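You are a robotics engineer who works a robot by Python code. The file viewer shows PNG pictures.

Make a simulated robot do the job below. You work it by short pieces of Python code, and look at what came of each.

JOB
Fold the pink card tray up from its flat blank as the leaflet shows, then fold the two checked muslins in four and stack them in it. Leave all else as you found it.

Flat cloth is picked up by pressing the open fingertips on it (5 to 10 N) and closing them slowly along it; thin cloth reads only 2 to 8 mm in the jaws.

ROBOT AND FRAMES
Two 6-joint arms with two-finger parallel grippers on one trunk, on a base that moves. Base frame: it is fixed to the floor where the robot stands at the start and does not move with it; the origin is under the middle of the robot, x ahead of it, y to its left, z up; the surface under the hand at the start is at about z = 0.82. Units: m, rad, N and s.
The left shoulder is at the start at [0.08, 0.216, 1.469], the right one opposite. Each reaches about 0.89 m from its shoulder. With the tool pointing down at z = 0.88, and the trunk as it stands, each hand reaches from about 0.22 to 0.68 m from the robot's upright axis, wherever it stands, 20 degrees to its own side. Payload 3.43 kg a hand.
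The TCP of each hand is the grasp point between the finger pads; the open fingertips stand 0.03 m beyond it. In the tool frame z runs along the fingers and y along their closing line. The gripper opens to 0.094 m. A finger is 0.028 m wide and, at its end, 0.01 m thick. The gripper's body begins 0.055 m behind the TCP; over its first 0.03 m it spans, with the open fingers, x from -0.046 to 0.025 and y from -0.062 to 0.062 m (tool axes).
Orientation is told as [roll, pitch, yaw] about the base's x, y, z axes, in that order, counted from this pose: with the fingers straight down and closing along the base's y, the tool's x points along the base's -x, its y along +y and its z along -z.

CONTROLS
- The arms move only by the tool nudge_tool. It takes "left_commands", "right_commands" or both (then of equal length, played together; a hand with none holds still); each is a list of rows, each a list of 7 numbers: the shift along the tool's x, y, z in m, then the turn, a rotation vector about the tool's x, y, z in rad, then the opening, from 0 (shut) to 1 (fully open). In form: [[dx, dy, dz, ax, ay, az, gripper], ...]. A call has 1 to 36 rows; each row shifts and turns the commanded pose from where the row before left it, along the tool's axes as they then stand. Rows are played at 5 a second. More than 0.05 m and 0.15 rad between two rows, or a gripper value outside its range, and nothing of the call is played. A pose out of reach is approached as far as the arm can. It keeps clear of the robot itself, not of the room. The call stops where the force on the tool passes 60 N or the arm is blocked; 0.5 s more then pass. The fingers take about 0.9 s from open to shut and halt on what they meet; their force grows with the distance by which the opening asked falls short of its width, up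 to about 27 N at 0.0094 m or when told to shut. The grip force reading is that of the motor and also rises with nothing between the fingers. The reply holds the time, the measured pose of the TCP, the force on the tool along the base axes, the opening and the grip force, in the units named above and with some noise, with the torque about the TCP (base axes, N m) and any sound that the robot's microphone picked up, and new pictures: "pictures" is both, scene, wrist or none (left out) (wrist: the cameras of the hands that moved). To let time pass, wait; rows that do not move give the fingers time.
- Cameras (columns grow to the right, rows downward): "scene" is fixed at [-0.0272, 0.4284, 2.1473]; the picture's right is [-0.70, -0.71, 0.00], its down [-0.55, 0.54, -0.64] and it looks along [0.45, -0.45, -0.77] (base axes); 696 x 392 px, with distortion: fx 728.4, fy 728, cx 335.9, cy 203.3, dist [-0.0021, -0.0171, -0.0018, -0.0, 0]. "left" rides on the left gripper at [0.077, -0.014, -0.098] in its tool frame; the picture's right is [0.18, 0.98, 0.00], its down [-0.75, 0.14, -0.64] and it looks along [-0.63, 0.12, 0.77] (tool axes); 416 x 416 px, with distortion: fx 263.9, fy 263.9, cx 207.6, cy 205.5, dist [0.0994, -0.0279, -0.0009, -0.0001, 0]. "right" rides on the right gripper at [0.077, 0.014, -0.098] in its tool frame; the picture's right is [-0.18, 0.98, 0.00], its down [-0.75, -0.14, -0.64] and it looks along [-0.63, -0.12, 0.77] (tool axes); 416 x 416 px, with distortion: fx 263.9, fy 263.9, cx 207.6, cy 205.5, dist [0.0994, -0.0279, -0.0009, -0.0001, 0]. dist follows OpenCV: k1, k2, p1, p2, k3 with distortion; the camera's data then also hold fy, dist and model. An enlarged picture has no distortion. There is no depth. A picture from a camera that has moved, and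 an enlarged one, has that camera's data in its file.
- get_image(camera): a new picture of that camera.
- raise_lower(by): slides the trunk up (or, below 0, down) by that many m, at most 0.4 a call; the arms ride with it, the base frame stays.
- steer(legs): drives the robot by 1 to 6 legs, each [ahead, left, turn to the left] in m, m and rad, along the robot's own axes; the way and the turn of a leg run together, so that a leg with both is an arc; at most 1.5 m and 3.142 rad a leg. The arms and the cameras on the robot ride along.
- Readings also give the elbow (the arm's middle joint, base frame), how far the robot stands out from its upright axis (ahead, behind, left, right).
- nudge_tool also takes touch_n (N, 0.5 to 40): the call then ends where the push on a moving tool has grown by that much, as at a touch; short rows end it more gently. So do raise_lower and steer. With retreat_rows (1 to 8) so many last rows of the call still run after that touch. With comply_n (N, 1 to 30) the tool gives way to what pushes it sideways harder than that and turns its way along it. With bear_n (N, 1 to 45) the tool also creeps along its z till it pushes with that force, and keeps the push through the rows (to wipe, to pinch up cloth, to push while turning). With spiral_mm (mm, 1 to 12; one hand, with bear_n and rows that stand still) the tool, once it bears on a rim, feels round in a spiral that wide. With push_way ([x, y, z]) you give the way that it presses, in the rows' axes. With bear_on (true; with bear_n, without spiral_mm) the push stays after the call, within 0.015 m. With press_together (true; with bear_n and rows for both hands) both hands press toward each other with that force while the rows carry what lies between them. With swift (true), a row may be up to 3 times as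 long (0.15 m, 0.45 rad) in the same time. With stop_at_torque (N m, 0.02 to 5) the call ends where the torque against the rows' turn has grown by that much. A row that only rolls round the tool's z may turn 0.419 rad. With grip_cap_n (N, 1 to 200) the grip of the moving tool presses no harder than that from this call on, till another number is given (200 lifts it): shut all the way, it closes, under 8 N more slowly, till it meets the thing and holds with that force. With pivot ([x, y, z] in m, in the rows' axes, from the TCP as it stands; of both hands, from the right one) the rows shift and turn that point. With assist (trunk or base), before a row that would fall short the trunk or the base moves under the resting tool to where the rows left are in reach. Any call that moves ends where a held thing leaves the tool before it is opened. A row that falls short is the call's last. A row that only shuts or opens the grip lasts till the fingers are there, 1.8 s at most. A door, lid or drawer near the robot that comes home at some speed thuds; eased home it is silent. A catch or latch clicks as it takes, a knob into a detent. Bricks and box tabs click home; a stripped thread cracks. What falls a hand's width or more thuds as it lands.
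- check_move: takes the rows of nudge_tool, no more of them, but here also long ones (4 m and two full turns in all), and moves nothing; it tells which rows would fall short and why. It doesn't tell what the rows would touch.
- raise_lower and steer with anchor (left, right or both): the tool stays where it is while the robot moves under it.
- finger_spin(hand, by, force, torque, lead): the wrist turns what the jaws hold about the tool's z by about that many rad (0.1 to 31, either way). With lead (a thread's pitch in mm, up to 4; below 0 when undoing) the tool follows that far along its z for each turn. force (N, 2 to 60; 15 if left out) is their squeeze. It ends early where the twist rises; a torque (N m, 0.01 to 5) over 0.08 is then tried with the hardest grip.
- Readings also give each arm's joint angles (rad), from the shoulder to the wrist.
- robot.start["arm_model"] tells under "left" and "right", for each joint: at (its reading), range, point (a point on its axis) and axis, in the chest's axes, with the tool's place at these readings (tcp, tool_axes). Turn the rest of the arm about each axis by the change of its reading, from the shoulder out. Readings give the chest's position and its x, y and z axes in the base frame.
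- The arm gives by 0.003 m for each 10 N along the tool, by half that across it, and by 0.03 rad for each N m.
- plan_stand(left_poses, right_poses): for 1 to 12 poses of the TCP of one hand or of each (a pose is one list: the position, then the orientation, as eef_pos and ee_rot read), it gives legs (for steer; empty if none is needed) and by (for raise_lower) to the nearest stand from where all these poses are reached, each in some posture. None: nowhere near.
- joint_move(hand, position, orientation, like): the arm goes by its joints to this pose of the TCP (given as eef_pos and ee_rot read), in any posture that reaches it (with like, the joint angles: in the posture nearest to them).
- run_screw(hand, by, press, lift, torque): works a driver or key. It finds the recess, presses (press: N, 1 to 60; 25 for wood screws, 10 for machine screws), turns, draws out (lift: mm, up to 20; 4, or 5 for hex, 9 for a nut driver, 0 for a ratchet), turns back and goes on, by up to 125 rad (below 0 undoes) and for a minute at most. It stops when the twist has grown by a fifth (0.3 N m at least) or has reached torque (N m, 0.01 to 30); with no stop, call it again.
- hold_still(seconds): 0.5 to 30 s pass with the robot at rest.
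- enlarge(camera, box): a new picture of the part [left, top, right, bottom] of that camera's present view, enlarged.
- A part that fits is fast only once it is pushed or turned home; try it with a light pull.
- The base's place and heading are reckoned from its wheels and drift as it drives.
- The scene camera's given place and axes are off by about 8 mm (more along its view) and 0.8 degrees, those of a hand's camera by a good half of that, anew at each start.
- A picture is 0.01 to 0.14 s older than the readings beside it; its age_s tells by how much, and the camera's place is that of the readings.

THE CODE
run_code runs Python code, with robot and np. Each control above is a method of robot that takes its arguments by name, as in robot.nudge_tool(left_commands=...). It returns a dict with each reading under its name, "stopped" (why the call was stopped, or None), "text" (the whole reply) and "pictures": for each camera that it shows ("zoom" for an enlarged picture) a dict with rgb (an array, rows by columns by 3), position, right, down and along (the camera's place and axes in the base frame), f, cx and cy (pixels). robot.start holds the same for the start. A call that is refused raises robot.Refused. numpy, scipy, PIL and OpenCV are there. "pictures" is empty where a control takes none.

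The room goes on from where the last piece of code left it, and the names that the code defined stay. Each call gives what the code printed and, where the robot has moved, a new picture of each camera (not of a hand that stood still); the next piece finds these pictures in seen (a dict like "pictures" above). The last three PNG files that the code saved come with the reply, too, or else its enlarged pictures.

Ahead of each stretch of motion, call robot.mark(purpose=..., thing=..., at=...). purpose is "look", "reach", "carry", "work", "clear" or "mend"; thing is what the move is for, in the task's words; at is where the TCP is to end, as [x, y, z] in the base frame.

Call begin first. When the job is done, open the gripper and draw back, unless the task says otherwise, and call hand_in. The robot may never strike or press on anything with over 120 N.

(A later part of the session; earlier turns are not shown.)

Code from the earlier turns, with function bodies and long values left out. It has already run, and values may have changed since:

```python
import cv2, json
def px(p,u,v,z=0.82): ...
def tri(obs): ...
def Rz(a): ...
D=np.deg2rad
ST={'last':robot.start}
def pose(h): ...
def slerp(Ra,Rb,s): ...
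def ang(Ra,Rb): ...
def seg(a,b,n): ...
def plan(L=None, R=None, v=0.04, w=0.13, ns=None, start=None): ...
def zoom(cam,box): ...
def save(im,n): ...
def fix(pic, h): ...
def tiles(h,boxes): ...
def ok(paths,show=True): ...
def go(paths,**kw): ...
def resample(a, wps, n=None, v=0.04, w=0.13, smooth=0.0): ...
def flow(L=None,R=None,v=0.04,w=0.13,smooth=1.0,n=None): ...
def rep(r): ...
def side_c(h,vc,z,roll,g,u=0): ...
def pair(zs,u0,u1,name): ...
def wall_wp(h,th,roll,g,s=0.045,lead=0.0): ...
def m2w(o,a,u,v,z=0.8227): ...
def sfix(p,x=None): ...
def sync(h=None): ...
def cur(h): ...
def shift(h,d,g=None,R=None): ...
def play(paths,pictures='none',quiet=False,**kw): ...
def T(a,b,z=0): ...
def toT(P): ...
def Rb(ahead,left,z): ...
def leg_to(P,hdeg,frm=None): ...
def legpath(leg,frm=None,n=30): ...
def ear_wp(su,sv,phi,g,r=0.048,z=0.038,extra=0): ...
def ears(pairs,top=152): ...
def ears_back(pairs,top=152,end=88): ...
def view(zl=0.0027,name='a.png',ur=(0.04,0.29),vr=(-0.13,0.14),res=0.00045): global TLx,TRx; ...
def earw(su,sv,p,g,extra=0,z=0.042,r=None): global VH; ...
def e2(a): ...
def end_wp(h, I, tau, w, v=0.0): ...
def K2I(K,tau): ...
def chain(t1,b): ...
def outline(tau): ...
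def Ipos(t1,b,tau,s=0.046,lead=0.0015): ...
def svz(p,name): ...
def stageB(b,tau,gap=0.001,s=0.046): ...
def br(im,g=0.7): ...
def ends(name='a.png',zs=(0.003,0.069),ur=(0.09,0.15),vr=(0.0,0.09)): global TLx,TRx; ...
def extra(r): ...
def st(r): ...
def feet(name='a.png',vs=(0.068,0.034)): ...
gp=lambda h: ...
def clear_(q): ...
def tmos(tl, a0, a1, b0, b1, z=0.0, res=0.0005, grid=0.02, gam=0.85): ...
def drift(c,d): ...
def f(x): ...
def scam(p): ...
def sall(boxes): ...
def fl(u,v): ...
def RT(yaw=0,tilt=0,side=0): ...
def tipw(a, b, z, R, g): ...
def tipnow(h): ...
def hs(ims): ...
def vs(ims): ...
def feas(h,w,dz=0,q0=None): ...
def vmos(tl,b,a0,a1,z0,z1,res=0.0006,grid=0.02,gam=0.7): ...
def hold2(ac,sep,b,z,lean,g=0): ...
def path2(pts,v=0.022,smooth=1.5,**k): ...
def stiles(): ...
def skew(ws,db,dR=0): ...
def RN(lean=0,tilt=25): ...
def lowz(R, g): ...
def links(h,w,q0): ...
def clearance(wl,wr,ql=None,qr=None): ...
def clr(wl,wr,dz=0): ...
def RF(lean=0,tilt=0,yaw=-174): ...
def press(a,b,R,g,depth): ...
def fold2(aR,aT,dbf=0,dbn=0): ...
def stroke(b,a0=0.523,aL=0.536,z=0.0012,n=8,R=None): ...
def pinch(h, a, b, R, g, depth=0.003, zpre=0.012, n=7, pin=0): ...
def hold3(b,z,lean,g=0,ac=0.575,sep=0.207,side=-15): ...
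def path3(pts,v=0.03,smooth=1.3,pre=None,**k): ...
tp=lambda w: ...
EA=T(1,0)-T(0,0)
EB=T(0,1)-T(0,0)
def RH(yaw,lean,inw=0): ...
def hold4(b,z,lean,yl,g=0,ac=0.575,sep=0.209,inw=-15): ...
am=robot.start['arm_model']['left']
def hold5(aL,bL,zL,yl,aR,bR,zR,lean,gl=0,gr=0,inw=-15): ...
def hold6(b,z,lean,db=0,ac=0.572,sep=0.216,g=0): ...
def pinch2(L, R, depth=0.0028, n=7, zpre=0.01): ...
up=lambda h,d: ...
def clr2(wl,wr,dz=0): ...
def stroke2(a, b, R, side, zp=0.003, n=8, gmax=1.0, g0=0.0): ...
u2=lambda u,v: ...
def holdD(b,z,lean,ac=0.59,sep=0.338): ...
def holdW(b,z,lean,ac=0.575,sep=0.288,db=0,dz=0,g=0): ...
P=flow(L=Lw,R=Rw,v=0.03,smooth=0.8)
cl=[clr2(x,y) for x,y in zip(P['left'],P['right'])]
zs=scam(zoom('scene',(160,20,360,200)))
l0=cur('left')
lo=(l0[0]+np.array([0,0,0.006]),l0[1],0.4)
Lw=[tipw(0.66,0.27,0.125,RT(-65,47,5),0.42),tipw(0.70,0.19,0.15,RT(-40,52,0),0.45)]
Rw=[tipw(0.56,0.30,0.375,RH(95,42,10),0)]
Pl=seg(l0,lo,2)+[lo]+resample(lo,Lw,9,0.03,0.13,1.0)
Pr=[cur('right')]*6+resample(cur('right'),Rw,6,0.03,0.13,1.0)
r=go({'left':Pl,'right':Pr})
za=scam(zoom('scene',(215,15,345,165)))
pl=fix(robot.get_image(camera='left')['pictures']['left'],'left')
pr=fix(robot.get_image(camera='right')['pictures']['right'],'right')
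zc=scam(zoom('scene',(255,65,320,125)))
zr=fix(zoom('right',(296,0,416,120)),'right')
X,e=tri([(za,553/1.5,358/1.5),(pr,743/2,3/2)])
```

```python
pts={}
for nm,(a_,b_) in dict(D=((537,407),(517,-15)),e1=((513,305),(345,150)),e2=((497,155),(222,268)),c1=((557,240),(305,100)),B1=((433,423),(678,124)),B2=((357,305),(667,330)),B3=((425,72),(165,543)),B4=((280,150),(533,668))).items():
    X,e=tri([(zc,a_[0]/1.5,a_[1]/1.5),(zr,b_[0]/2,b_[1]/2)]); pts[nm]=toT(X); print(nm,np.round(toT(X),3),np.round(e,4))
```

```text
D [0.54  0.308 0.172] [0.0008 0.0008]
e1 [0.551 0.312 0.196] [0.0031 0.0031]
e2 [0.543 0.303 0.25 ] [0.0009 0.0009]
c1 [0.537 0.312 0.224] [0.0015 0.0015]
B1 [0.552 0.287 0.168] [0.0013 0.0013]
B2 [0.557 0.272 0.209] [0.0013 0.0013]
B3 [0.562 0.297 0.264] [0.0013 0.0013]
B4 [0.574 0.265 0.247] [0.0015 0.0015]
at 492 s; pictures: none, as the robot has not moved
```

```python
t_old=tp(cur('right')); Rr=Rz(D(-45)); t_new=T(0.585,0.315,0.375)
xf=lambda q: t_new+Rr@(T(*q)-t_old)
wr=(t_new-(Rr@cur('right')[1])[:,2]*0.03,Rr@cur('right')[1],0)
Dn=toT(xf((0.542,0.309,0.17))); print(Dn)
QD=RT(-5,70); hd=np.array([np.sin(D(-5)),np.cos(D(-5)),0])
tgtD=tipw(*(Dn+hd*0.024+np.array([0,0,0.008])),QD,0.3); pre=(tgtD[0]-QD[:,2]*0.07,QD,0.3)
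P=flow(L=[tipw(0.63,0.20,0.185,RT(-18,63),0.35),pre],R=[wr],v=0.025,w=0.09)
print([clr2(x,y) for x,y in zip(P['left'][::2],P['right'][::2])],clr2(tgtD,wr),feas('left',tgtD))
robot.mark(purpose='reach',thing='outer corner of the white checked muslin',at=list(tgtD[0]))
r=go(P); extra(r)
robot.hold_still(seconds=1.0)
zc=scam(zoom('scene',(225,55,315,135))); save(cv2.resize(br(zc['rgb'],0.9),None,fx=1.5,fy=1.5,interpolation=cv2.INTER_CUBIC),'s1.png')
zl=fix(zoom('left',(100,20,320,240)),'left'); save(cv2.resize(br(zl['rgb'],0.6),None,fx=2,fy=2,interpolation=cv2.INTER_CUBIC),'l1.png')
```

```text
[0.5659 0.3086 0.17  ]
[(0.196, 0.0), (0.166, 0.0), (0.115, 0.0), (0.063, 0.0), (0.028, 0.0)] (0.06, 0.0) (array([-0.5896,  0.1642,  0.    ,  1.424 , -0.9026, -0.6136,  0.9887]), np.float64(3.3598735182949125e-11))
t 494.5 stopped: None
  left p [ 1.0193 -0.2921  1.0319] rpy [   0.1  -70.2 -102.8] F [0.3, -4.2, 2.2] open 0.0286 gf 0.0 q [-0.68  0.    0.    1.7  -0.88 -0.75  0.95]
  right p [ 1.0332 -0.3529  1.2187] rpy [-42.7  -4.  -42.2] F [-0.4, 0.1, 0.6] open 0.0056 gf 27.0 q [-0.61  0.6   0.    1.7  -0.7  -1.85 -0.7 ]
  extra: []
at 497 s; pictures: scene, right, left, s1.png, l1.png
```

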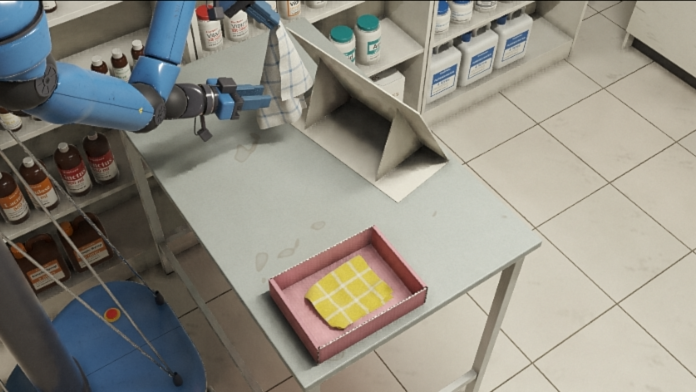

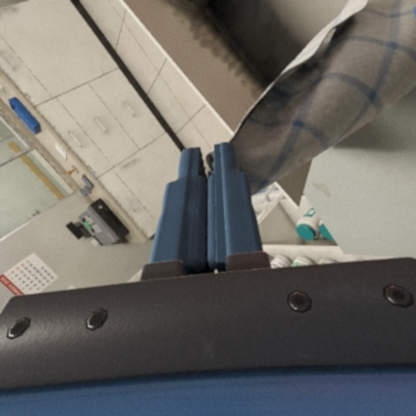

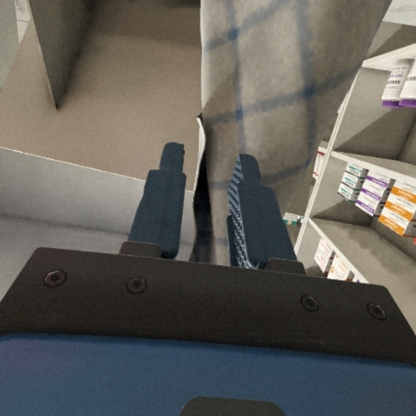

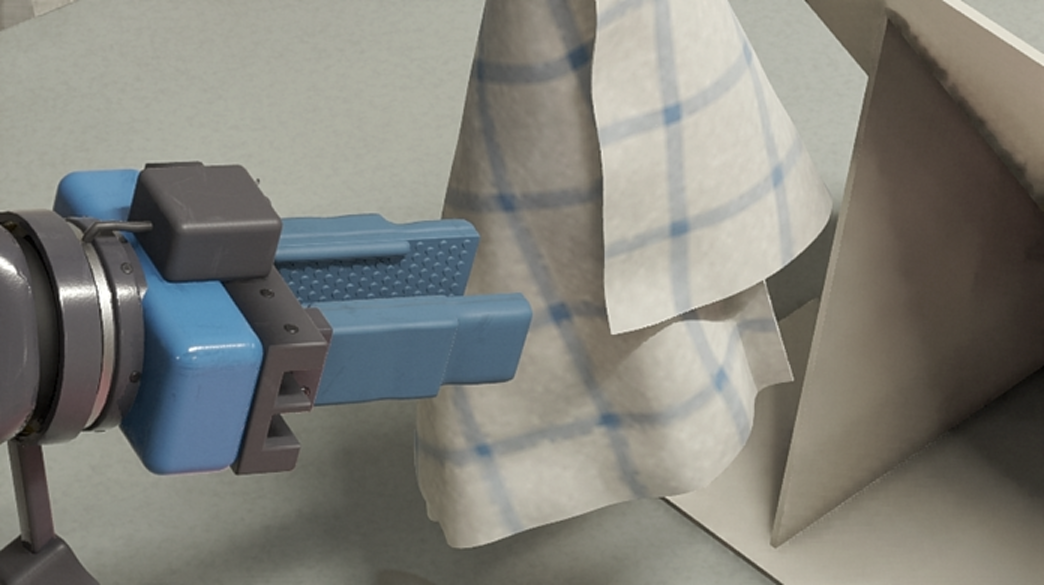

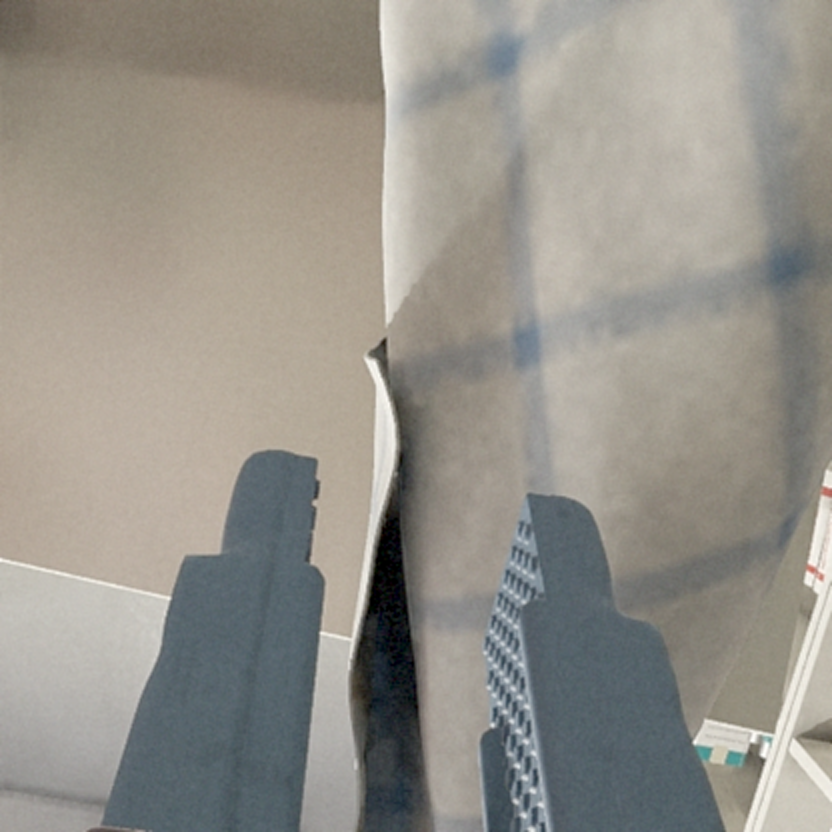

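```python
p0,Q0=pose('left'); t0=p0+Q0[:,2]*0.03
for nm,(a_,b_) in dict(D=((612,335),(367,355)),e1=((605,252),(397,470)),e2=((601,140),(352,660)),Ba=((606,421),(503,55)),Bb=((560,312),(527,345)),Bc=((481,451),(787,265)),Bd=((507,202),(545,610))).items():
    X,e=tri([(zc,a_[0]/1.5,a_[1]/1.5),(zl,b_[0]/2,b_[1]/2)]); print(nm,np.round(toT(X),3),np.round(e,4),'tool',np.round(Q0.T@(X-t0),4))
print(clearance(cur('left'),cur('right'),np.array(ST['last']['left_joint angles']),np.array(ST['last']['right_joint angles']))[0])
```

```text
D [0.56  0.302 0.176] [0.0014 0.0014] tool [ 0.0112 -0.0076  0.0423]
e1 [0.57  0.308 0.197] [0.0042 0.0042] tool [-0.0104  0.0031  0.0406]
e2 [0.57  0.312 0.239] [0.0074 0.0074] tool [-0.0504  0.003   0.0301]
Ba [0.573 0.304 0.128] [0.0007 0.0007] tool [0.0562 0.0061 0.0599]
Bb [0.586 0.297 0.17 ] [0.0009 0.0009] tool [0.0196 0.0176 0.0382]
Bc [0.597 0.259 0.143] [0.0189 0.0189] tool [0.0583 0.0253 0.0108]
Bd [0.597 0.288 0.212] [0.0014 0.0014] tool [-0.0163  0.0283  0.0147]
0.027974050904526357
at 497 s; pictures: none, as the robot has not moved
```

```python
g=0.27
wa=tipw(*toT(t0+Q0@np.array([0.0,-0.009,0.025])),QD,g); wb=tipw(*toT(t0+Q0@np.array([0.0,-0.008,0.062])),QD,g)
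r=go(plan(L=[wa,wb,wb],v=0.011),quiet=True)
zl=fix(zoom('left',(130,60,300,230)),'left'); a_=cv2.resize(br(zl['rgb'],0.6),None,fx=1.5,fy=1.5,interpolation=cv2.INTER_CUBIC)
zc=scam(zoom('scene',(245,70,320,125))); b_=br(zc['rgb'],0.9)
wc=(wb[0]-QD[:,1]*0.003,QD,0.0); r=go(plan(L=[wc,wc],ns=[3,2]))
zl=fix(zoom('left',(130,60,300,230)),'left'); save(np.hstack([a_,cv2.resize(br(zl['rgb'],0.6),None,fx=1.5,fy=1.5,interpolation=cv2.INTER_CUBIC)]),'l1.png')
zc=scam(zoom('scene',(245,70,320,125))); save(np.vstack([b_,br(zc['rgb'],0.9)]),'s1.png')
print(np.linalg.norm(tipnow('left')-tipnow('right')))
```

```text
t 505.2 stopped: None
  left p [ 0.9968 -0.3461  1.0105] rpy [  -0.1  -70.1 -102.8] F [-0.4, -2.3, 1.6] open 0.0018 gf 8.9 q [-0.62  0.15  0.    1.44 -0.92 -0.64  1.01]
0.1983832072162068
at 505 s; pictures: scene, left, l1.png, s1.png
```

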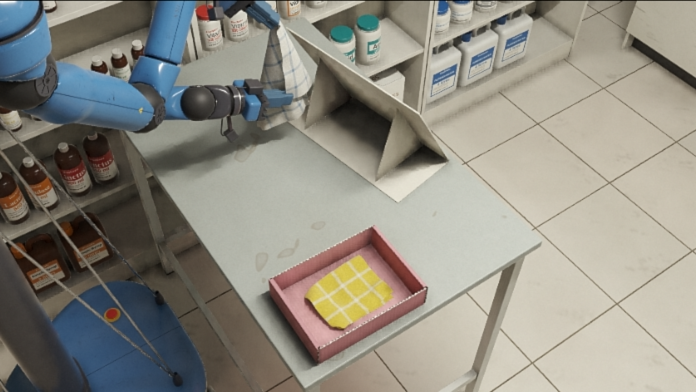

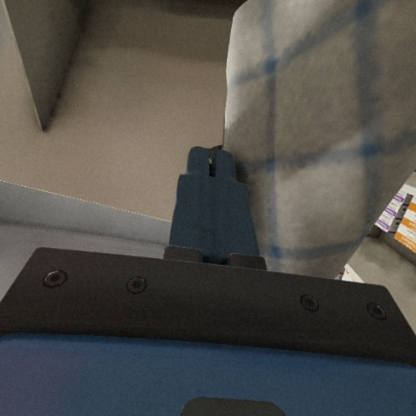

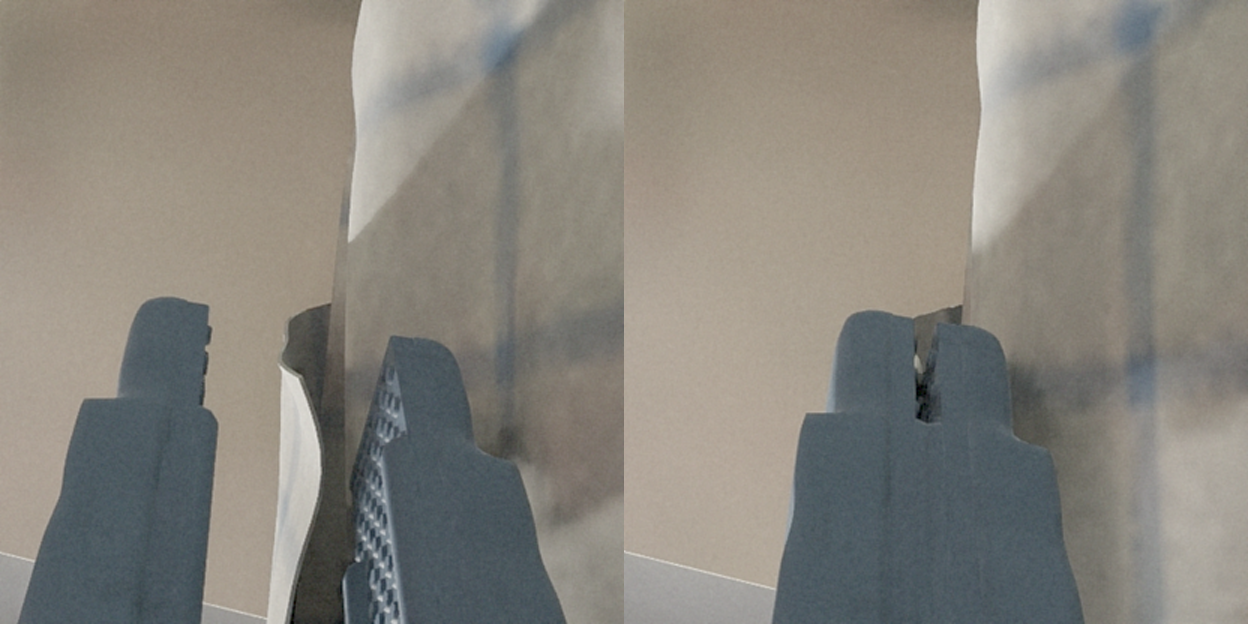

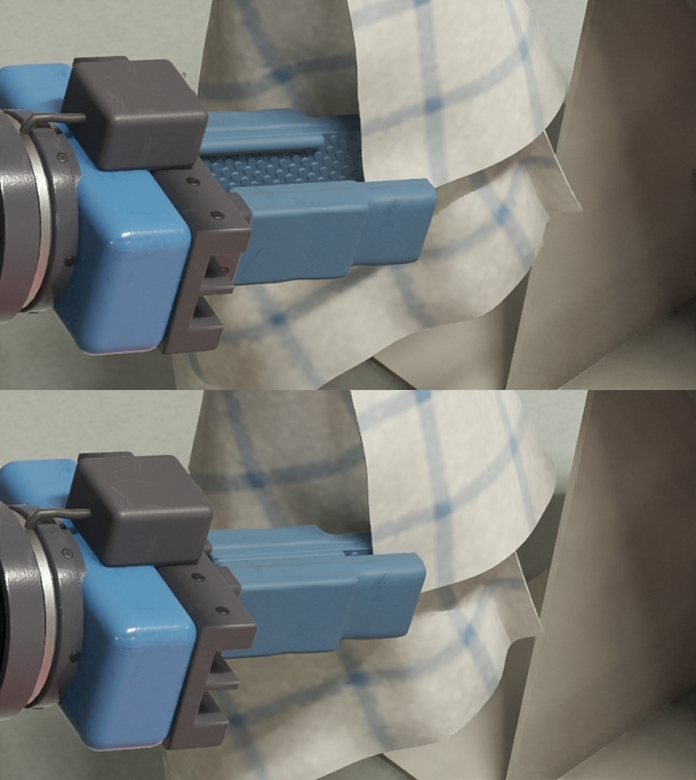

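```python
def holdS(b,z,lean,inw=60,ac=0.60,sep=0.205,g=0,rl=None):
    rl=lean if rl is None else rl
    return tipw(ac+sep/2,b,z,RT(-90,0,lean),g),tipw(ac-sep/2,b-0.02*np.sin(D(lean)),z+0.006,RH(-90,rl,inw),g)
q0r=np.array([-0.2,0.4,0,1.8,-1.0,-1.5,1.5]); q0l=np.array([-0.29,0.38,0,1.79,-0.17,-1.59,-1.33])
for inw in (50,60,70):
  print('inw',inw)
  for b,z,l in [(0.33,0.315,35),(0.24,0.292,35),(0.15,0.245,35),(0.07,0.18,32),(0.012,0.112,28),(0.07,0.128,18),(0.14,0.118,6),(0.195,0.078,-4)]:
    wl,wr=holdS(b,z,l,inw); qr,er=feas('right',wr,0,q0r); print('  ',b,z,np.round(qr,2),round(er,4))
print(am['range'])
```

```text
inw 50
   0.33 0.315 [ 0.14  0.39  0.    1.69  0.94 -1.6   1.42] 0.0
   0.24 0.292 [ 0.17  0.14  0.    1.98  0.96 -1.65  1.44] 0.0
   0.15 0.245 [ 0.22 -0.14  0.    2.14  0.98 -1.62  1.31] 0.0
   0.07 0.18 [ 0.3  -0.38  0.    2.14  0.98 -1.57  1.11] 0.0
   0.012 0.112 [ 0.38 -0.5   0.    2.02  0.97 -1.54  0.92] 0.0
   0.07 0.128 [ 0.25 -0.28  0.    1.95  0.92 -1.63  1.25] 0.0
   0.14 0.118 [ 0.18  0.01  0.    1.67  0.88 -1.71  1.45] 0.0
   0.195 0.078 [ 0.15  0.26  0.    1.22  0.86 -1.67  1.46] 0.0
inw 60
   0.33 0.315 [ 0.18  0.43  0.    1.55  1.13 -1.61  1.32] 0.0
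   0.24 0.292 [ 0.22  0.17  0.    1.84  1.15 -1.67  1.34] 0.0
   0.15 0.245 [ 0.28 -0.09  0.    2.    1.16 -1.67  1.22] 0.0
   0.07 0.18 [ 0.37 -0.31  0.    2.    1.14 -1.68  1.02] 0.0
   0.012 0.112 [ 0.46 -0.42  0.    1.87  1.09 -1.69  0.83] 0.0
   0.07 0.128 [ 0.33 -0.23  0.    1.81  1.07 -1.71  1.15] 0.0
   0.14 0.118 [ 0.24  0.04  0.    1.53  1.04 -1.72  1.35] 0.0
   0.195 0.078 [ 0.2   0.3   0.    1.05  1.01 -1.66  1.34] 0.0
inw 70
   0.33 0.315 [ 0.21  0.47  0.    1.37  1.3  -1.65  1.2 ] 0.0
   0.24 0.292 [ 0.25  0.22  0.    1.69  1.31 -1.7   1.24] 0.0
   0.15 0.245 [ 0.31 -0.04  0.    1.85  1.32 -1.74  1.13] 0.0
   0.07 0.18 [ 0.4  -0.24  0.    1.84  1.28 -1.78  0.96] 0.0
   0.012 0.112 [ 0.49 -0.33  0.    1.71  1.2  -1.81  0.77] 0.0
   0.07 0.128 [ 0.37 -0.16  0.    1.64  1.21 -1.78  1.06] 0.0
   0.14 0.118 [ 0.28  0.08  0.    1.36  1.19 -1.75  1.25] 0.0
   0.195 0.078 [ 0.24  0.37  0.    0.83  1.15 -1.67  1.2 ] 0.0
[[-1.8675, 1.8675], [-1.15192, 2.16421], [0.0, 0.0], [0.03491, 2.56563], [-2.86234, 2.86234], [-2.00713, 2.00713], [-3.00197, 3.00197]]
at 505 s; pictures: none, as the robot has not moved
```

```python
wlF,wrF=holdS(0.325,0.318,35,70,sep=0.203)
l0,r0=cur('left'),cur('right')
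ss=(0.3,0.65,1.0); Lp=[(0.615,0.25,0.215),(0.685,0.26,0.275)]; Rp=[(0.555,0.325,0.375),(0.52,0.32,0.35)]
Lw=[tipw(*p_,slerp(l0[1],wlF[1],s),0) for p_,s in zip(Lp,ss)]+[wlF]; Rw=[tipw(*p_,slerp(r0[1],wrF[1],s),0) for p_,s in zip(Rp,ss)]+[wrF]
def sync_paths(Lw,Rw,ns):
    P=plan(L=Lw,R=Rw,ns=ns,v=0.03); return P
P=plan(L=Lw,R=Rw,v=0.03,w=0.135)
print(len(P['left']),[float(round(np.linalg.norm(tp(x)-tp(y)),3)) for x,y in zip(P['left'],P['right'])]); cl=[clr2(x,y) for x,y in zip(P['left'],P['right'])]; print(cl)
print([np.round(feas('right',w)[0],2).tolist() for w in P['right'][::4]]); print(ok(P))
```

```text
23 [0.19, 0.184, 0.181, 0.179, 0.18, 0.182, 0.187, 0.181, 0.177, 0.174, 0.174, 0.176, 0.179, 0.184, 0.191, 0.188, 0.187, 0.186, 0.188, 0.19, 0.193, 0.198, 0.203]
[(0.052, 0.0), (0.053, 0.0), (0.054, 0.005), (0.056, 0.017), (0.062, 0.027), (0.073, 0.036), (0.087, 0.042), (0.102, 0.045), (0.119, 0.046), (0.136, 0.046), (0.154, 0.043), (0.173, 0.039), (0.181, 0.033), (0.19, 0.026), (0.201, 0.016), (0.2, 0.005), (0.201, 0.0), (0.203, 0.0), (0.205, 0.0), (0.209, 0.0), (0.214, 0.0), (0.22, 0.0), (0.227, 0.0)]
[[-0.57, 0.64, 0.0, 1.68, -0.63, -1.91, -0.62], [-0.42, 0.75, 0.0, 1.52, -0.3, -2.01, -0.27], [-0.25, 0.82, 0.0, 1.36, 0.12, -2.01, 0.12], [-0.08, 0.79, 0.0, 1.33, 0.55, -2.01, 0.49], [0.06, 0.69, 0.0, 1.37, 0.9, -1.98, 0.84], [0.17, 0.55, 0.0, 1.39, 1.18, -1.77, 1.1]]
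CHECK: right hand would fall short: row 4, 5, 6, 7, 8, 9, 10, 11, 12, 13, 14, 15, 16, 17, 18, 19, 20, 21, 22, 23 (row 4: joint 5 at its end (1 is at the shoulder); short by 0.006 m and 0.105 rad; another posture of the arm reaches the last pose; with assist the robot looks for a place from which the rows are in reach)
False
at 505 s; pictures: scene
```

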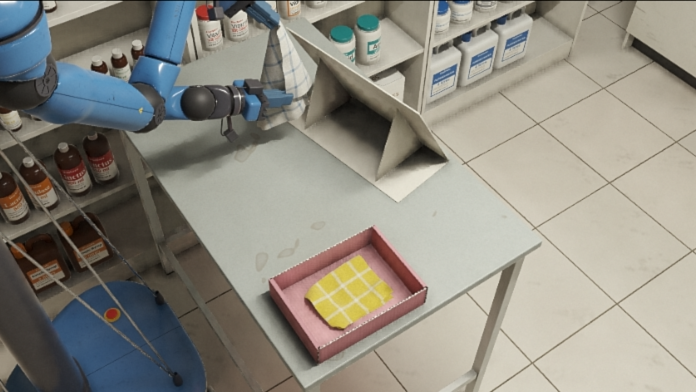

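```python
Ro=[RH(12,47,-3),RH(-42,46,35)]
print([round(np.rad2deg(ang(x,y)),0) for x,y in zip([r0[1]]+Ro,Ro+[wrF[1]])])
Rw=[tipw(*p_,q_,0) for p_,q_ in zip(Rp,Ro)]+[wrF]
P=plan(L=Lw,R=Rw,v=0.03,w=0.135)
print(len(P['left']),[float(round(np.linalg.norm(tp(x)-tp(y)),3)) for x,y in zip(P['left'],P['right'])]); cl=[clr2(x,y) for x,y in zip(P['left'],P['right'])]; print(cl[::2])
if ok(P) and min(c[0] for c in cl)>0.015:
    robot.mark(purpose='work',thing='white checked muslin, hanging it open by two corners',at=list(wlF[0]))
    r=play(P); extra(r)
    zs=scam(zoom('scene',(170,10,390,210))); save(br(zs['rgb'],0.8),'s1.png')
```

```text
[np.float64(54.0), np.float64(65.0), np.float64(66.0)]
25 [0.19, 0.185, 0.181, 0.179, 0.18, 0.182, 0.187, 0.181, 0.177, 0.174, 0.173, 0.174, 0.176, 0.18, 0.185, 0.191, 0.189, 0.187, 0.187, 0.188, 0.189, 0.191, 0.195, 0.199, 0.203]
[(0.056, 0.0), (0.06, 0.0), (0.062, 0.0), (0.075, 0.0), (0.084, 0.0), (0.093, 0.0), (0.106, 0.0), (0.126, 0.0), (0.147, 0.0), (0.167, 0.0), (0.188, 0.0), (0.211, 0.0), (0.227, 0.0)]
t 510.8 stopped: None
  left p [ 1.1383 -0.3781  1.1631] rpy [ 35.2   0.  171.9] F [0.5, -1.6, 1.7] open 0.0018 gf 9.5 q [-0.26  0.4   0.    1.92 -0.14 -1.72 -1.39]
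  right p [ 0.9083 -0.3468  1.1538] rpy [  63.9   50.4 -130.3] F [-0.7, 1.7, -0.6] open 0.0052 gf 27.4 q [ 0.21  0.46  0.    1.41  1.3  -1.65  1.22]
  extra: []
at 512 s; pictures: scene, right, left, s1.png
```

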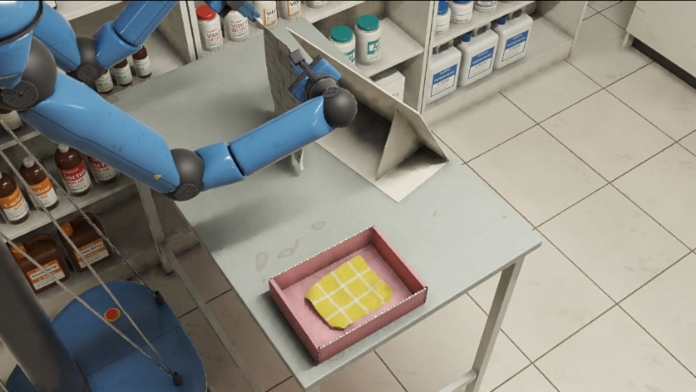

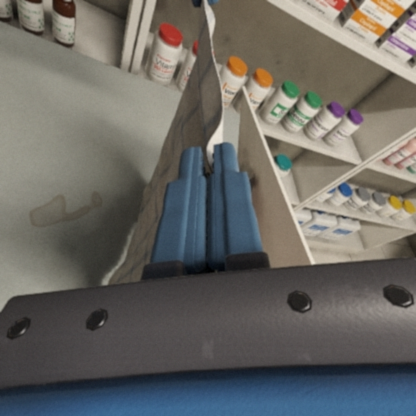

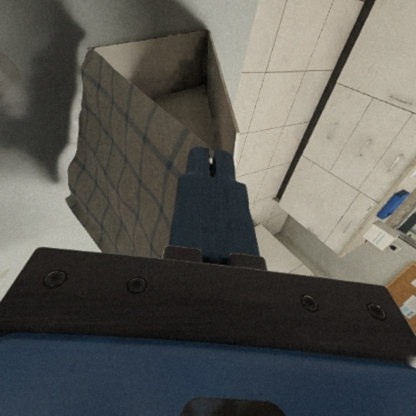

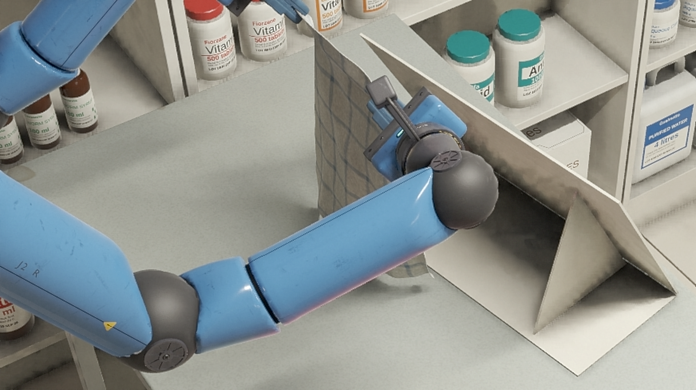

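```python
zc=scam(zoom('scene',(265,140,335,190))); save(br(zc['rgb'],0.8),'s1.png')
zl=fix(zoom('left',(30,30,240,240)),'left'); zr=fix(zoom('right',(80,130,240,290)),'right')
save(np.hstack([cv2.resize(br(x['rgb'],0.55),None,fx=1.8,fy=1.8,interpolation=cv2.INTER_CUBIC) for x in (zl,zr)]),'l1.png')
pl=fix(robot.get_image(camera='left')['pictures']['left'],'left')
for uv in [(89,48),(80,85),(79,150),(69,172),(72,190),(66,198)]:
    print(uv,[np.round(toT(px(pl,*uv,T(0,0,zz)[2])),3).tolist() for zz in (0.01,0.03)])
```

```text
(89, 48) [[0.684, 0.36, 0.01], [0.689, 0.354, 0.03]]
(80, 85) [[0.64, 0.343, 0.01], [0.647, 0.337, 0.03]]
(79, 150) [[0.544, 0.328, 0.01], [0.555, 0.323, 0.03]]
(69, 172) [[0.507, 0.308, 0.01], [0.52, 0.305, 0.03]]
(72, 190) [[0.47, 0.307, 0.01], [0.486, 0.304, 0.03]]
(66, 198) [[0.456, 0.296, 0.01], [0.472, 0.293, 0.03]]
at 514 s; pictures: s1.png, l1.png
```

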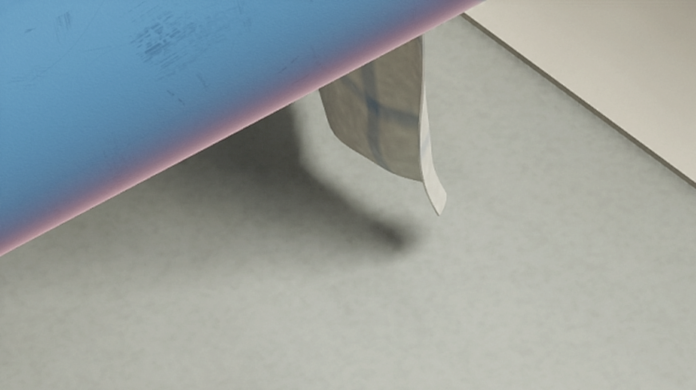

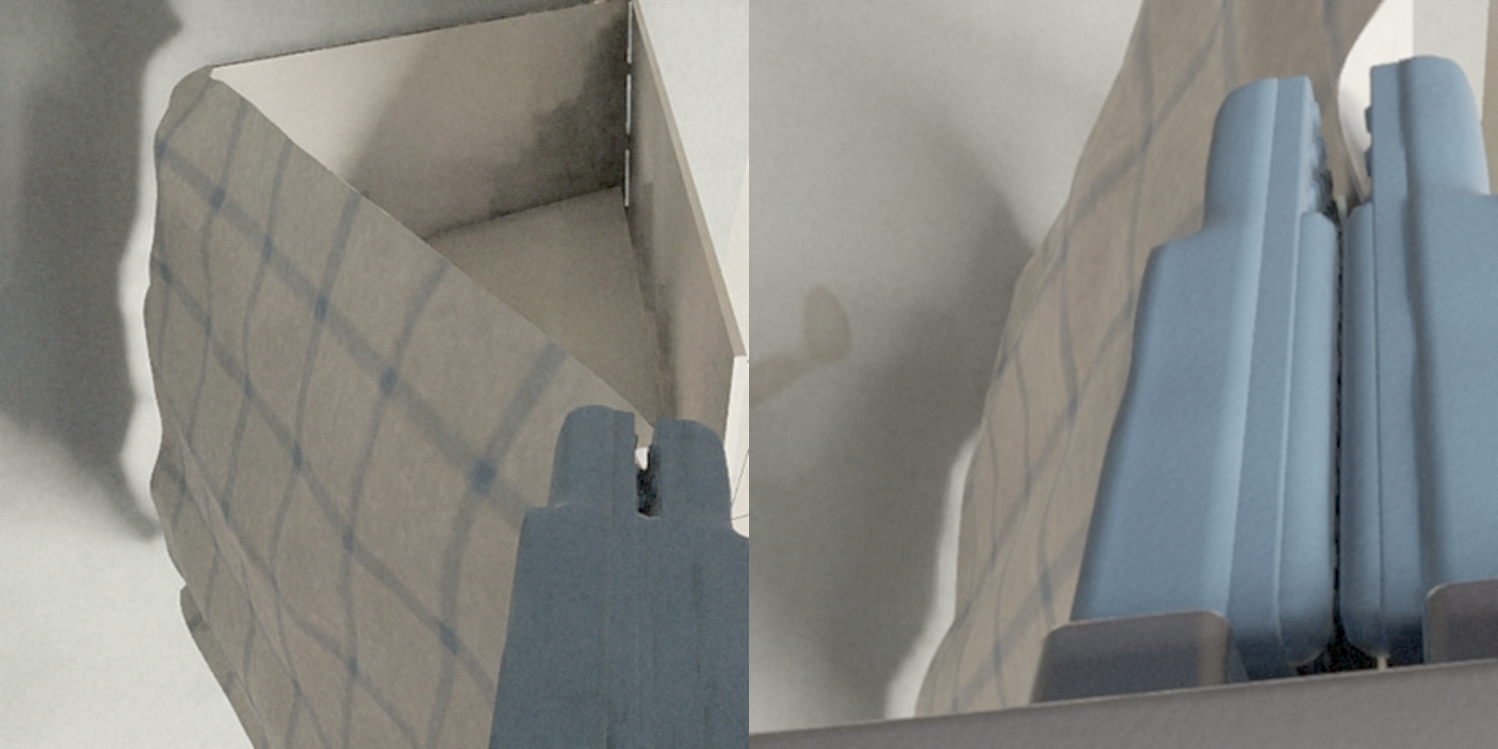

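```python
ws=[holdS(b,z,l,70,sep=0.204) for b,z,l in [(0.235,0.29,35),(0.15,0.243,35),(0.07,0.18,32),(0.012,0.112,28)]]
robot.mark(purpose='work',thing='white checked muslin, laying it flat',at=list(ws[-1][0][0]))
r=go(flow(L=[w[0] for w in ws],R=[w[1] for w in ws],v=0.042,smooth=1.5)); extra(r)
zs=scam(zoom('scene',(150,90,320,230))); save(br(zs['rgb'],0.9),'s1.png')
tl=tiles('left',[(x,y,x+150,y+150) for x in (133,266) for y in (30,120)])
save(np.hstack([tmos([zs],0.42,0.78,0.0,0.32,z=0.002,res=0.0006),tmos(tl,0.42,0.78,0.0,0.32,z=0.002,res=0.0006)]),'m.png')
```

```text
t 516.1 stopped: None
  left p [ 1.1825 -0.071   0.958 ] rpy [ 28.    0.1 171.8] F [-0.2, -2.6, 2.5] open 0.0018 gf 8.4 q [-0.69 -0.52  0.    2.24 -0.31 -1.34 -0.88]
  right p [ 0.9512 -0.0387  0.9492] rpy [  57.5   56.2 -135.4] F [-2.1, 1.1, -2.1] open 0.005 gf 27.1 q [ 0.49 -0.34  0.    1.72  1.2  -1.81  0.77]
  extra: []
at 516 s; pictures: scene, right, left, s1.png, m.png
```

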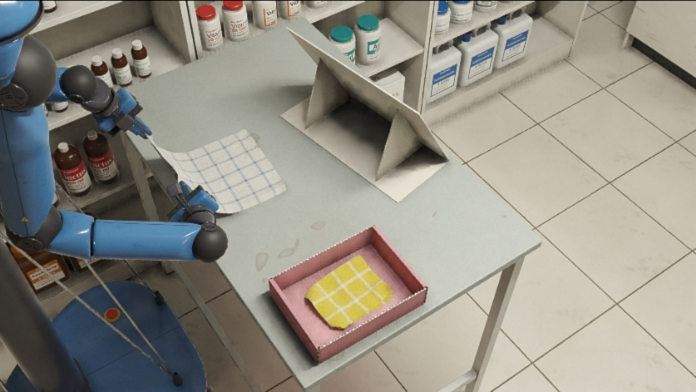

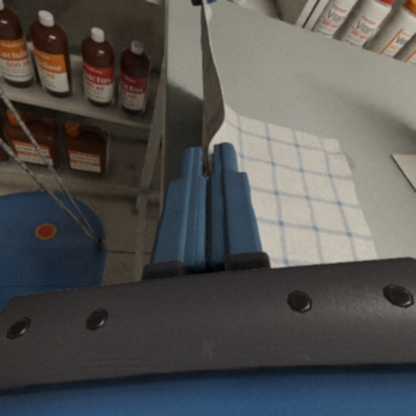

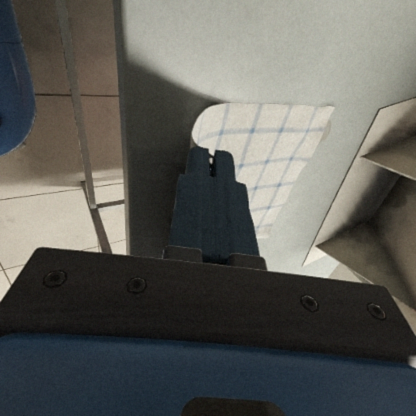

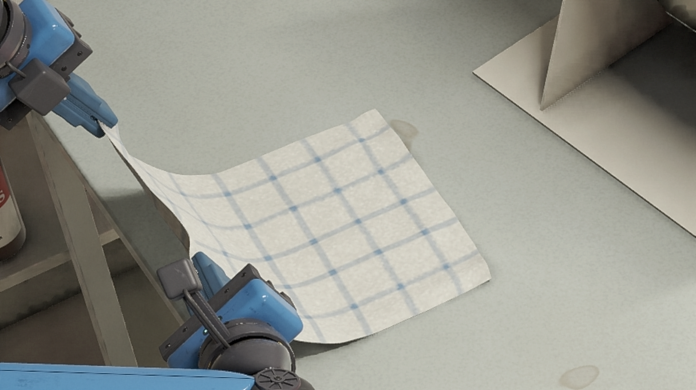

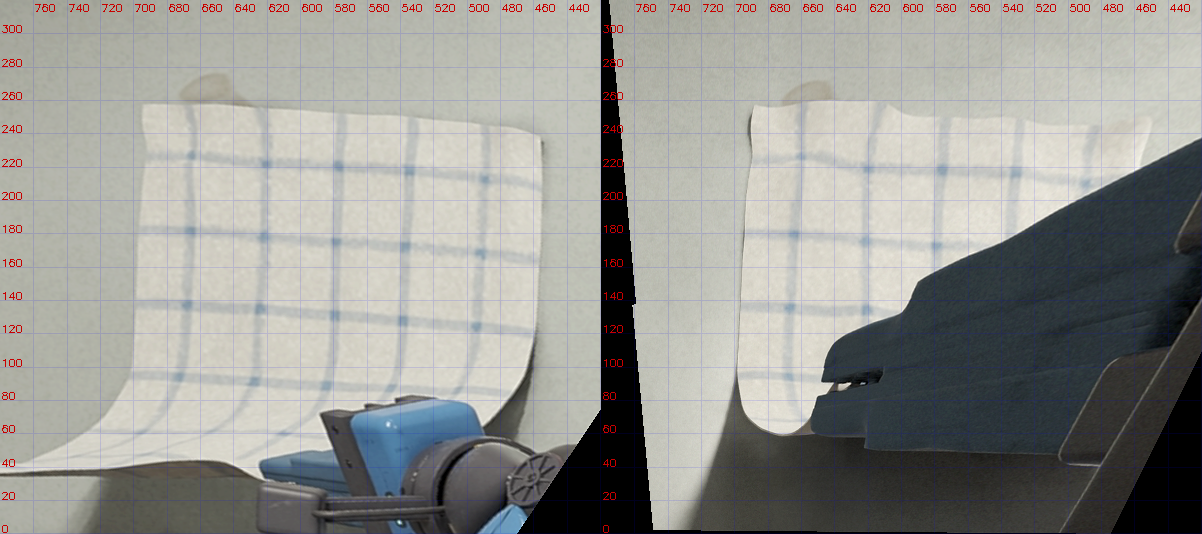

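```python
r0=cur('right'); RE=RH(-168,0,45)
Lp=[(0.699,0.072,0.128,18),(0.693,0.145,0.118,6),(0.688,0.202,0.078,-4),(0.685,0.237,0.034,-10),(0.685,0.234,0.013,-10)]
Rp=[(0.495,0.056,0.130,0.2),(0.489,0.131,0.120,0.47),(0.484,0.192,0.080,0.75),(0.481,0.229,0.036,0.95),(0.481,0.228,0.017,1.0)]
Lw=[tipw(a,b,z,RT(-94,0,l),0) for a,b,z,l in Lp]; Rw=[tipw(a,b,z,slerp(r0[1],RE,s),0) for a,b,z,s in Rp]
P=plan(L=Lw,R=Rw,v=0.024,w=0.135)
print(len(P['left']),[float(round(np.linalg.norm(tp(x)-tp(y)),3)) for x,y in zip(P['left'],P['right'])]); print([clr2(x,y) for x,y in zip(Lw,Rw)])
print([np.round(feas('right',w)[0],2).tolist() for w in Rw]); print(ok(P))
```

```text
15 [0.204, 0.204, 0.205, 0.205, 0.205, 0.204, 0.204, 0.204, 0.204, 0.204, 0.204, 0.204, 0.204, 0.204, 0.204]
[(0.222, 0.0), (0.205, 0.0), (0.187, 0.0), (0.176, 0.0), (0.174, 0.0)]
[[0.39, -0.26, 0.0, 1.76, 1.15, -1.69, 1.26], [0.27, -0.08, 0.0, 1.66, 1.01, -1.6, 1.85], [0.19, 0.14, 0.0, 1.37, 0.87, -1.55, 2.33], [0.15, 0.35, 0.0, 0.97, 0.79, -1.48, 2.56], [0.15, 0.4, 0.0, 0.83, 0.78, -1.43, 2.59]]
True
at 516 s; pictures: scene
```

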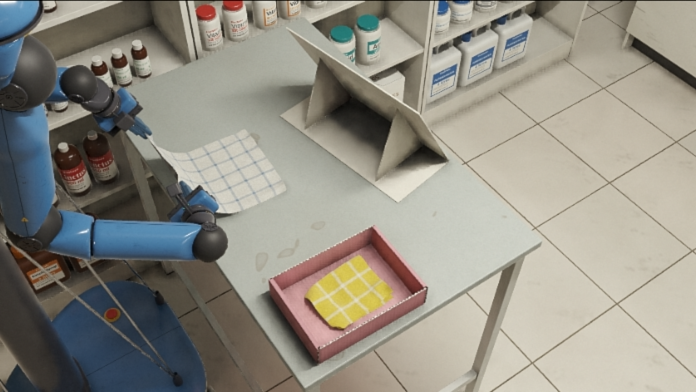

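```python
robot.mark(purpose='work',thing='white checked muslin, first fold',at=list(Lw[-1][0]))
r=play(P); extra(r)
tl=tiles('left',[(x,y,x+150,y+150) for x in (0,133,266) for y in (30,120)])
tr=tiles('right',[(x,y,x+150,y+150) for x in (0,133,266) for y in (0,120)])
save(np.hstack([tmos(tl,0.60,0.74,0.06,0.29,z=0.002,res=0.0004),tmos(tr,0.42,0.60,0.06,0.29,z=0.002,res=0.0004)]),'m.png')
zs=scam(zoom('scene',(170,110,330,230))); save(br(zs['rgb'],0.9),'s1.png')
```

```text
t 519.7 stopped: None
  left p [ 1.131  -0.3085  0.8625] rpy [-10.    0.3 167.9] F [-0.4, 1.0, 1.2] open 0.0018 gf 8.8 q [-0.25  0.55  0.    0.79  0.03 -1.52 -1.4 ]
  right p [ 0.9094 -0.2662  0.8596] rpy [-44.6   8.5  90.8] F [-0.5, 1.3, 1.2] open 0.005 gf 27.2 q [ 0.14  0.4   0.    0.84  0.79 -1.44  2.6 ]
  extra: []
at 521 s; pictures: scene, right, left, m.png, s1.png
```

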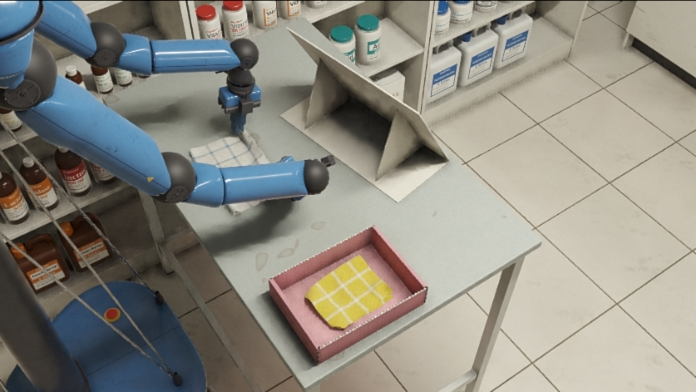

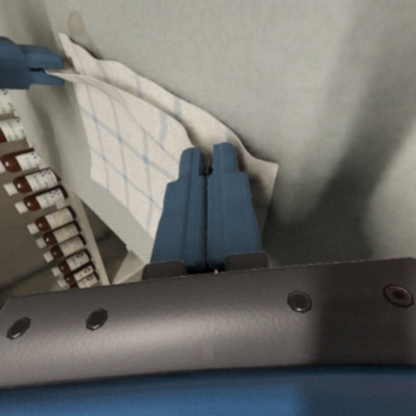

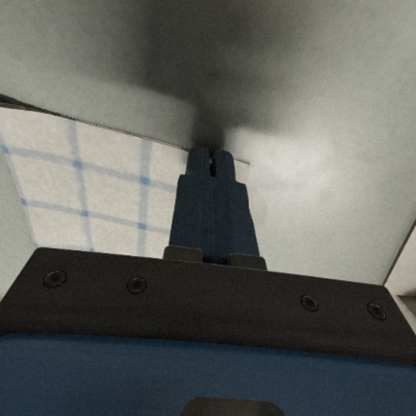

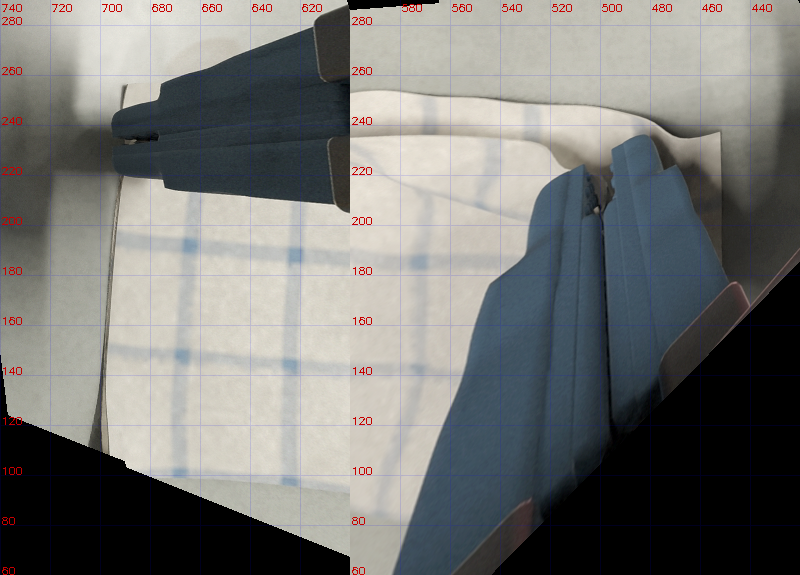

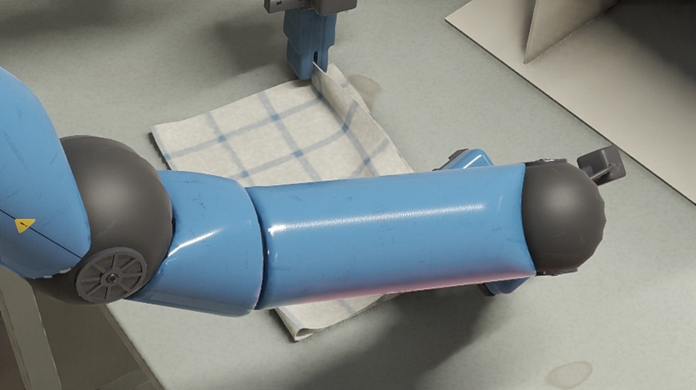

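```python
l0,r0=cur('left'),cur('right')
ro=(r0[0]-r0[1][:,1]*0.008,r0[1],0.26); rb=(ro[0]-r0[1][:,2]*0.03-EA*0.012,r0[1],0.26)
lo=(l0[0]+EB*0.004,l0[1],0.42)
QF=RF(-2,8,-178); QN=Rz(D(-4))@RN(-2,42)
Lw=[tipw(0.685,0.242,0.05,RT(-104,0,-4),0.45),tipw(0.68,0.245,0.065,RF(-2,6,-150),0.52),tipw(0.672,0.238,0.055,QF,0.56)]
Rw=[tipw(0.47,0.19,0.085,RH(-120,12,25),0.35),tipw(0.56,0.13,0.085,RH(-62,28,8),0.45),tipw(0.676,0.131,0.06,QN,0.56)]
Pr=seg(r0,ro,2)+[ro]+seg(ro,rb,3)+resample(rb,Rw,22,0.025,0.14,1.0)
Pl=[l0]*6+seg(l0,lo,3)+[lo]+resample(lo,Lw,14,0.025,0.14,1.0); Pl+=[Pl[-1]]*(len(Pr)-len(Pl))
P={'left':Pl,'right':Pr}
cl=[clr2(x,y) for x,y in zip(Pl[1::2],Pr[1::2])]; print(cl)
print(clr2(press(0.672,0.236,QF,0.56,0.003),press(0.676,0.134,QN,0.56,0.003)), feas('left',Lw[-1])[0]); print(ok(P))
```

```text
[(0.169, 0.0), (0.18, 0.0), (0.202, 0.0), (0.193, 0.0), (0.189, 0.0), (0.16, 0.0), (0.133, 0.0), (0.116, 0.0), (0.104, 0.0), (0.102, 0.0), (0.088, 0.0), (0.054, 0.0), (0.03, 0.0), (0.087, 0.331)]
(0.091, 0.308) [-0.2575  0.4907  0.      1.0343  0.0738 -1.6501 -2.8509]
True
at 521 s; pictures: scene
```

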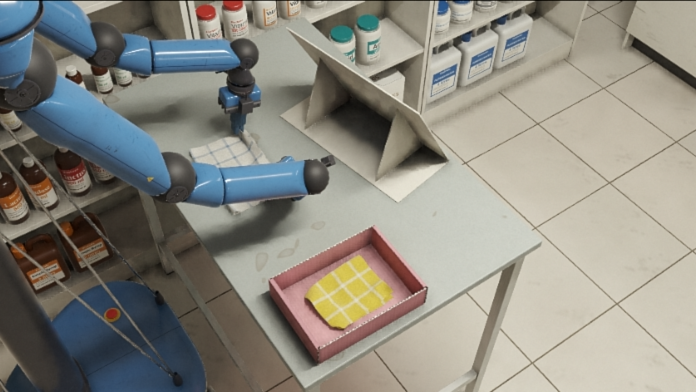

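```python
cl=[clr(x,y) for x,y in zip(Pl[-5:],Pr[-5:])]+[clr(press(0.672,0.236,QF,0.56,0.003),press(0.676,0.134,QN,0.56,0.003))]; print(cl)
if min(c[0] for c in cl)>0.008:
    robot.mark(purpose='reach',thing='left end of the half-folded white muslin',at=list(Rw[-1][0]))
    r=play(P); extra(r)
    tl=tiles('left',[(x,y,x+150,y+150) for x in (70,170,266) for y in (0,110)])
    zs=scam(zoom('scene',(170,110,320,230))); save(br(zs['rgb'],0.9),'s1.png')
    save(np.hstack([tmos(tl,0.58,0.74,0.06,0.29,z=0.003,res=0.0004,grid=0.01),tmos([zs],0.43,0.74,0.06,0.29,z=0.003,res=0.0004,grid=0.01)]),'m.png')
```

```text
[(0.054, 0.0, 1.03, -2.85), (0.041, 0.0, 1.03, -2.85), (0.03, 0.0, 1.03, -2.85), (0.021, 0.0, 1.03, -2.85), (0.016, 0.0, 1.03, -2.85), (0.071, 0.0, 0.76, -2.87)]
t 527.5 stopped: None
  left p [ 1.1191 -0.3095  0.9044] rpy [ 2.1 -8.1 83.8] F [-0.7, -0.5, 1.1] open 0.0538 gf 0.2 q [-0.26  0.49  0.    1.04  0.08 -1.65 -2.86]
  right p [ 1.1418 -0.1798  0.9041] rpy [  -2.4  -41.8 -100.1] F [-0.5, 1.7, 1.4] open 0.0511 gf 0.1 q [-0.99  0.05  0.    1.49 -0.68 -1.24  1.17]
  extra: []
at 528 s; pictures: scene, right, left, s1.png, m.png
```

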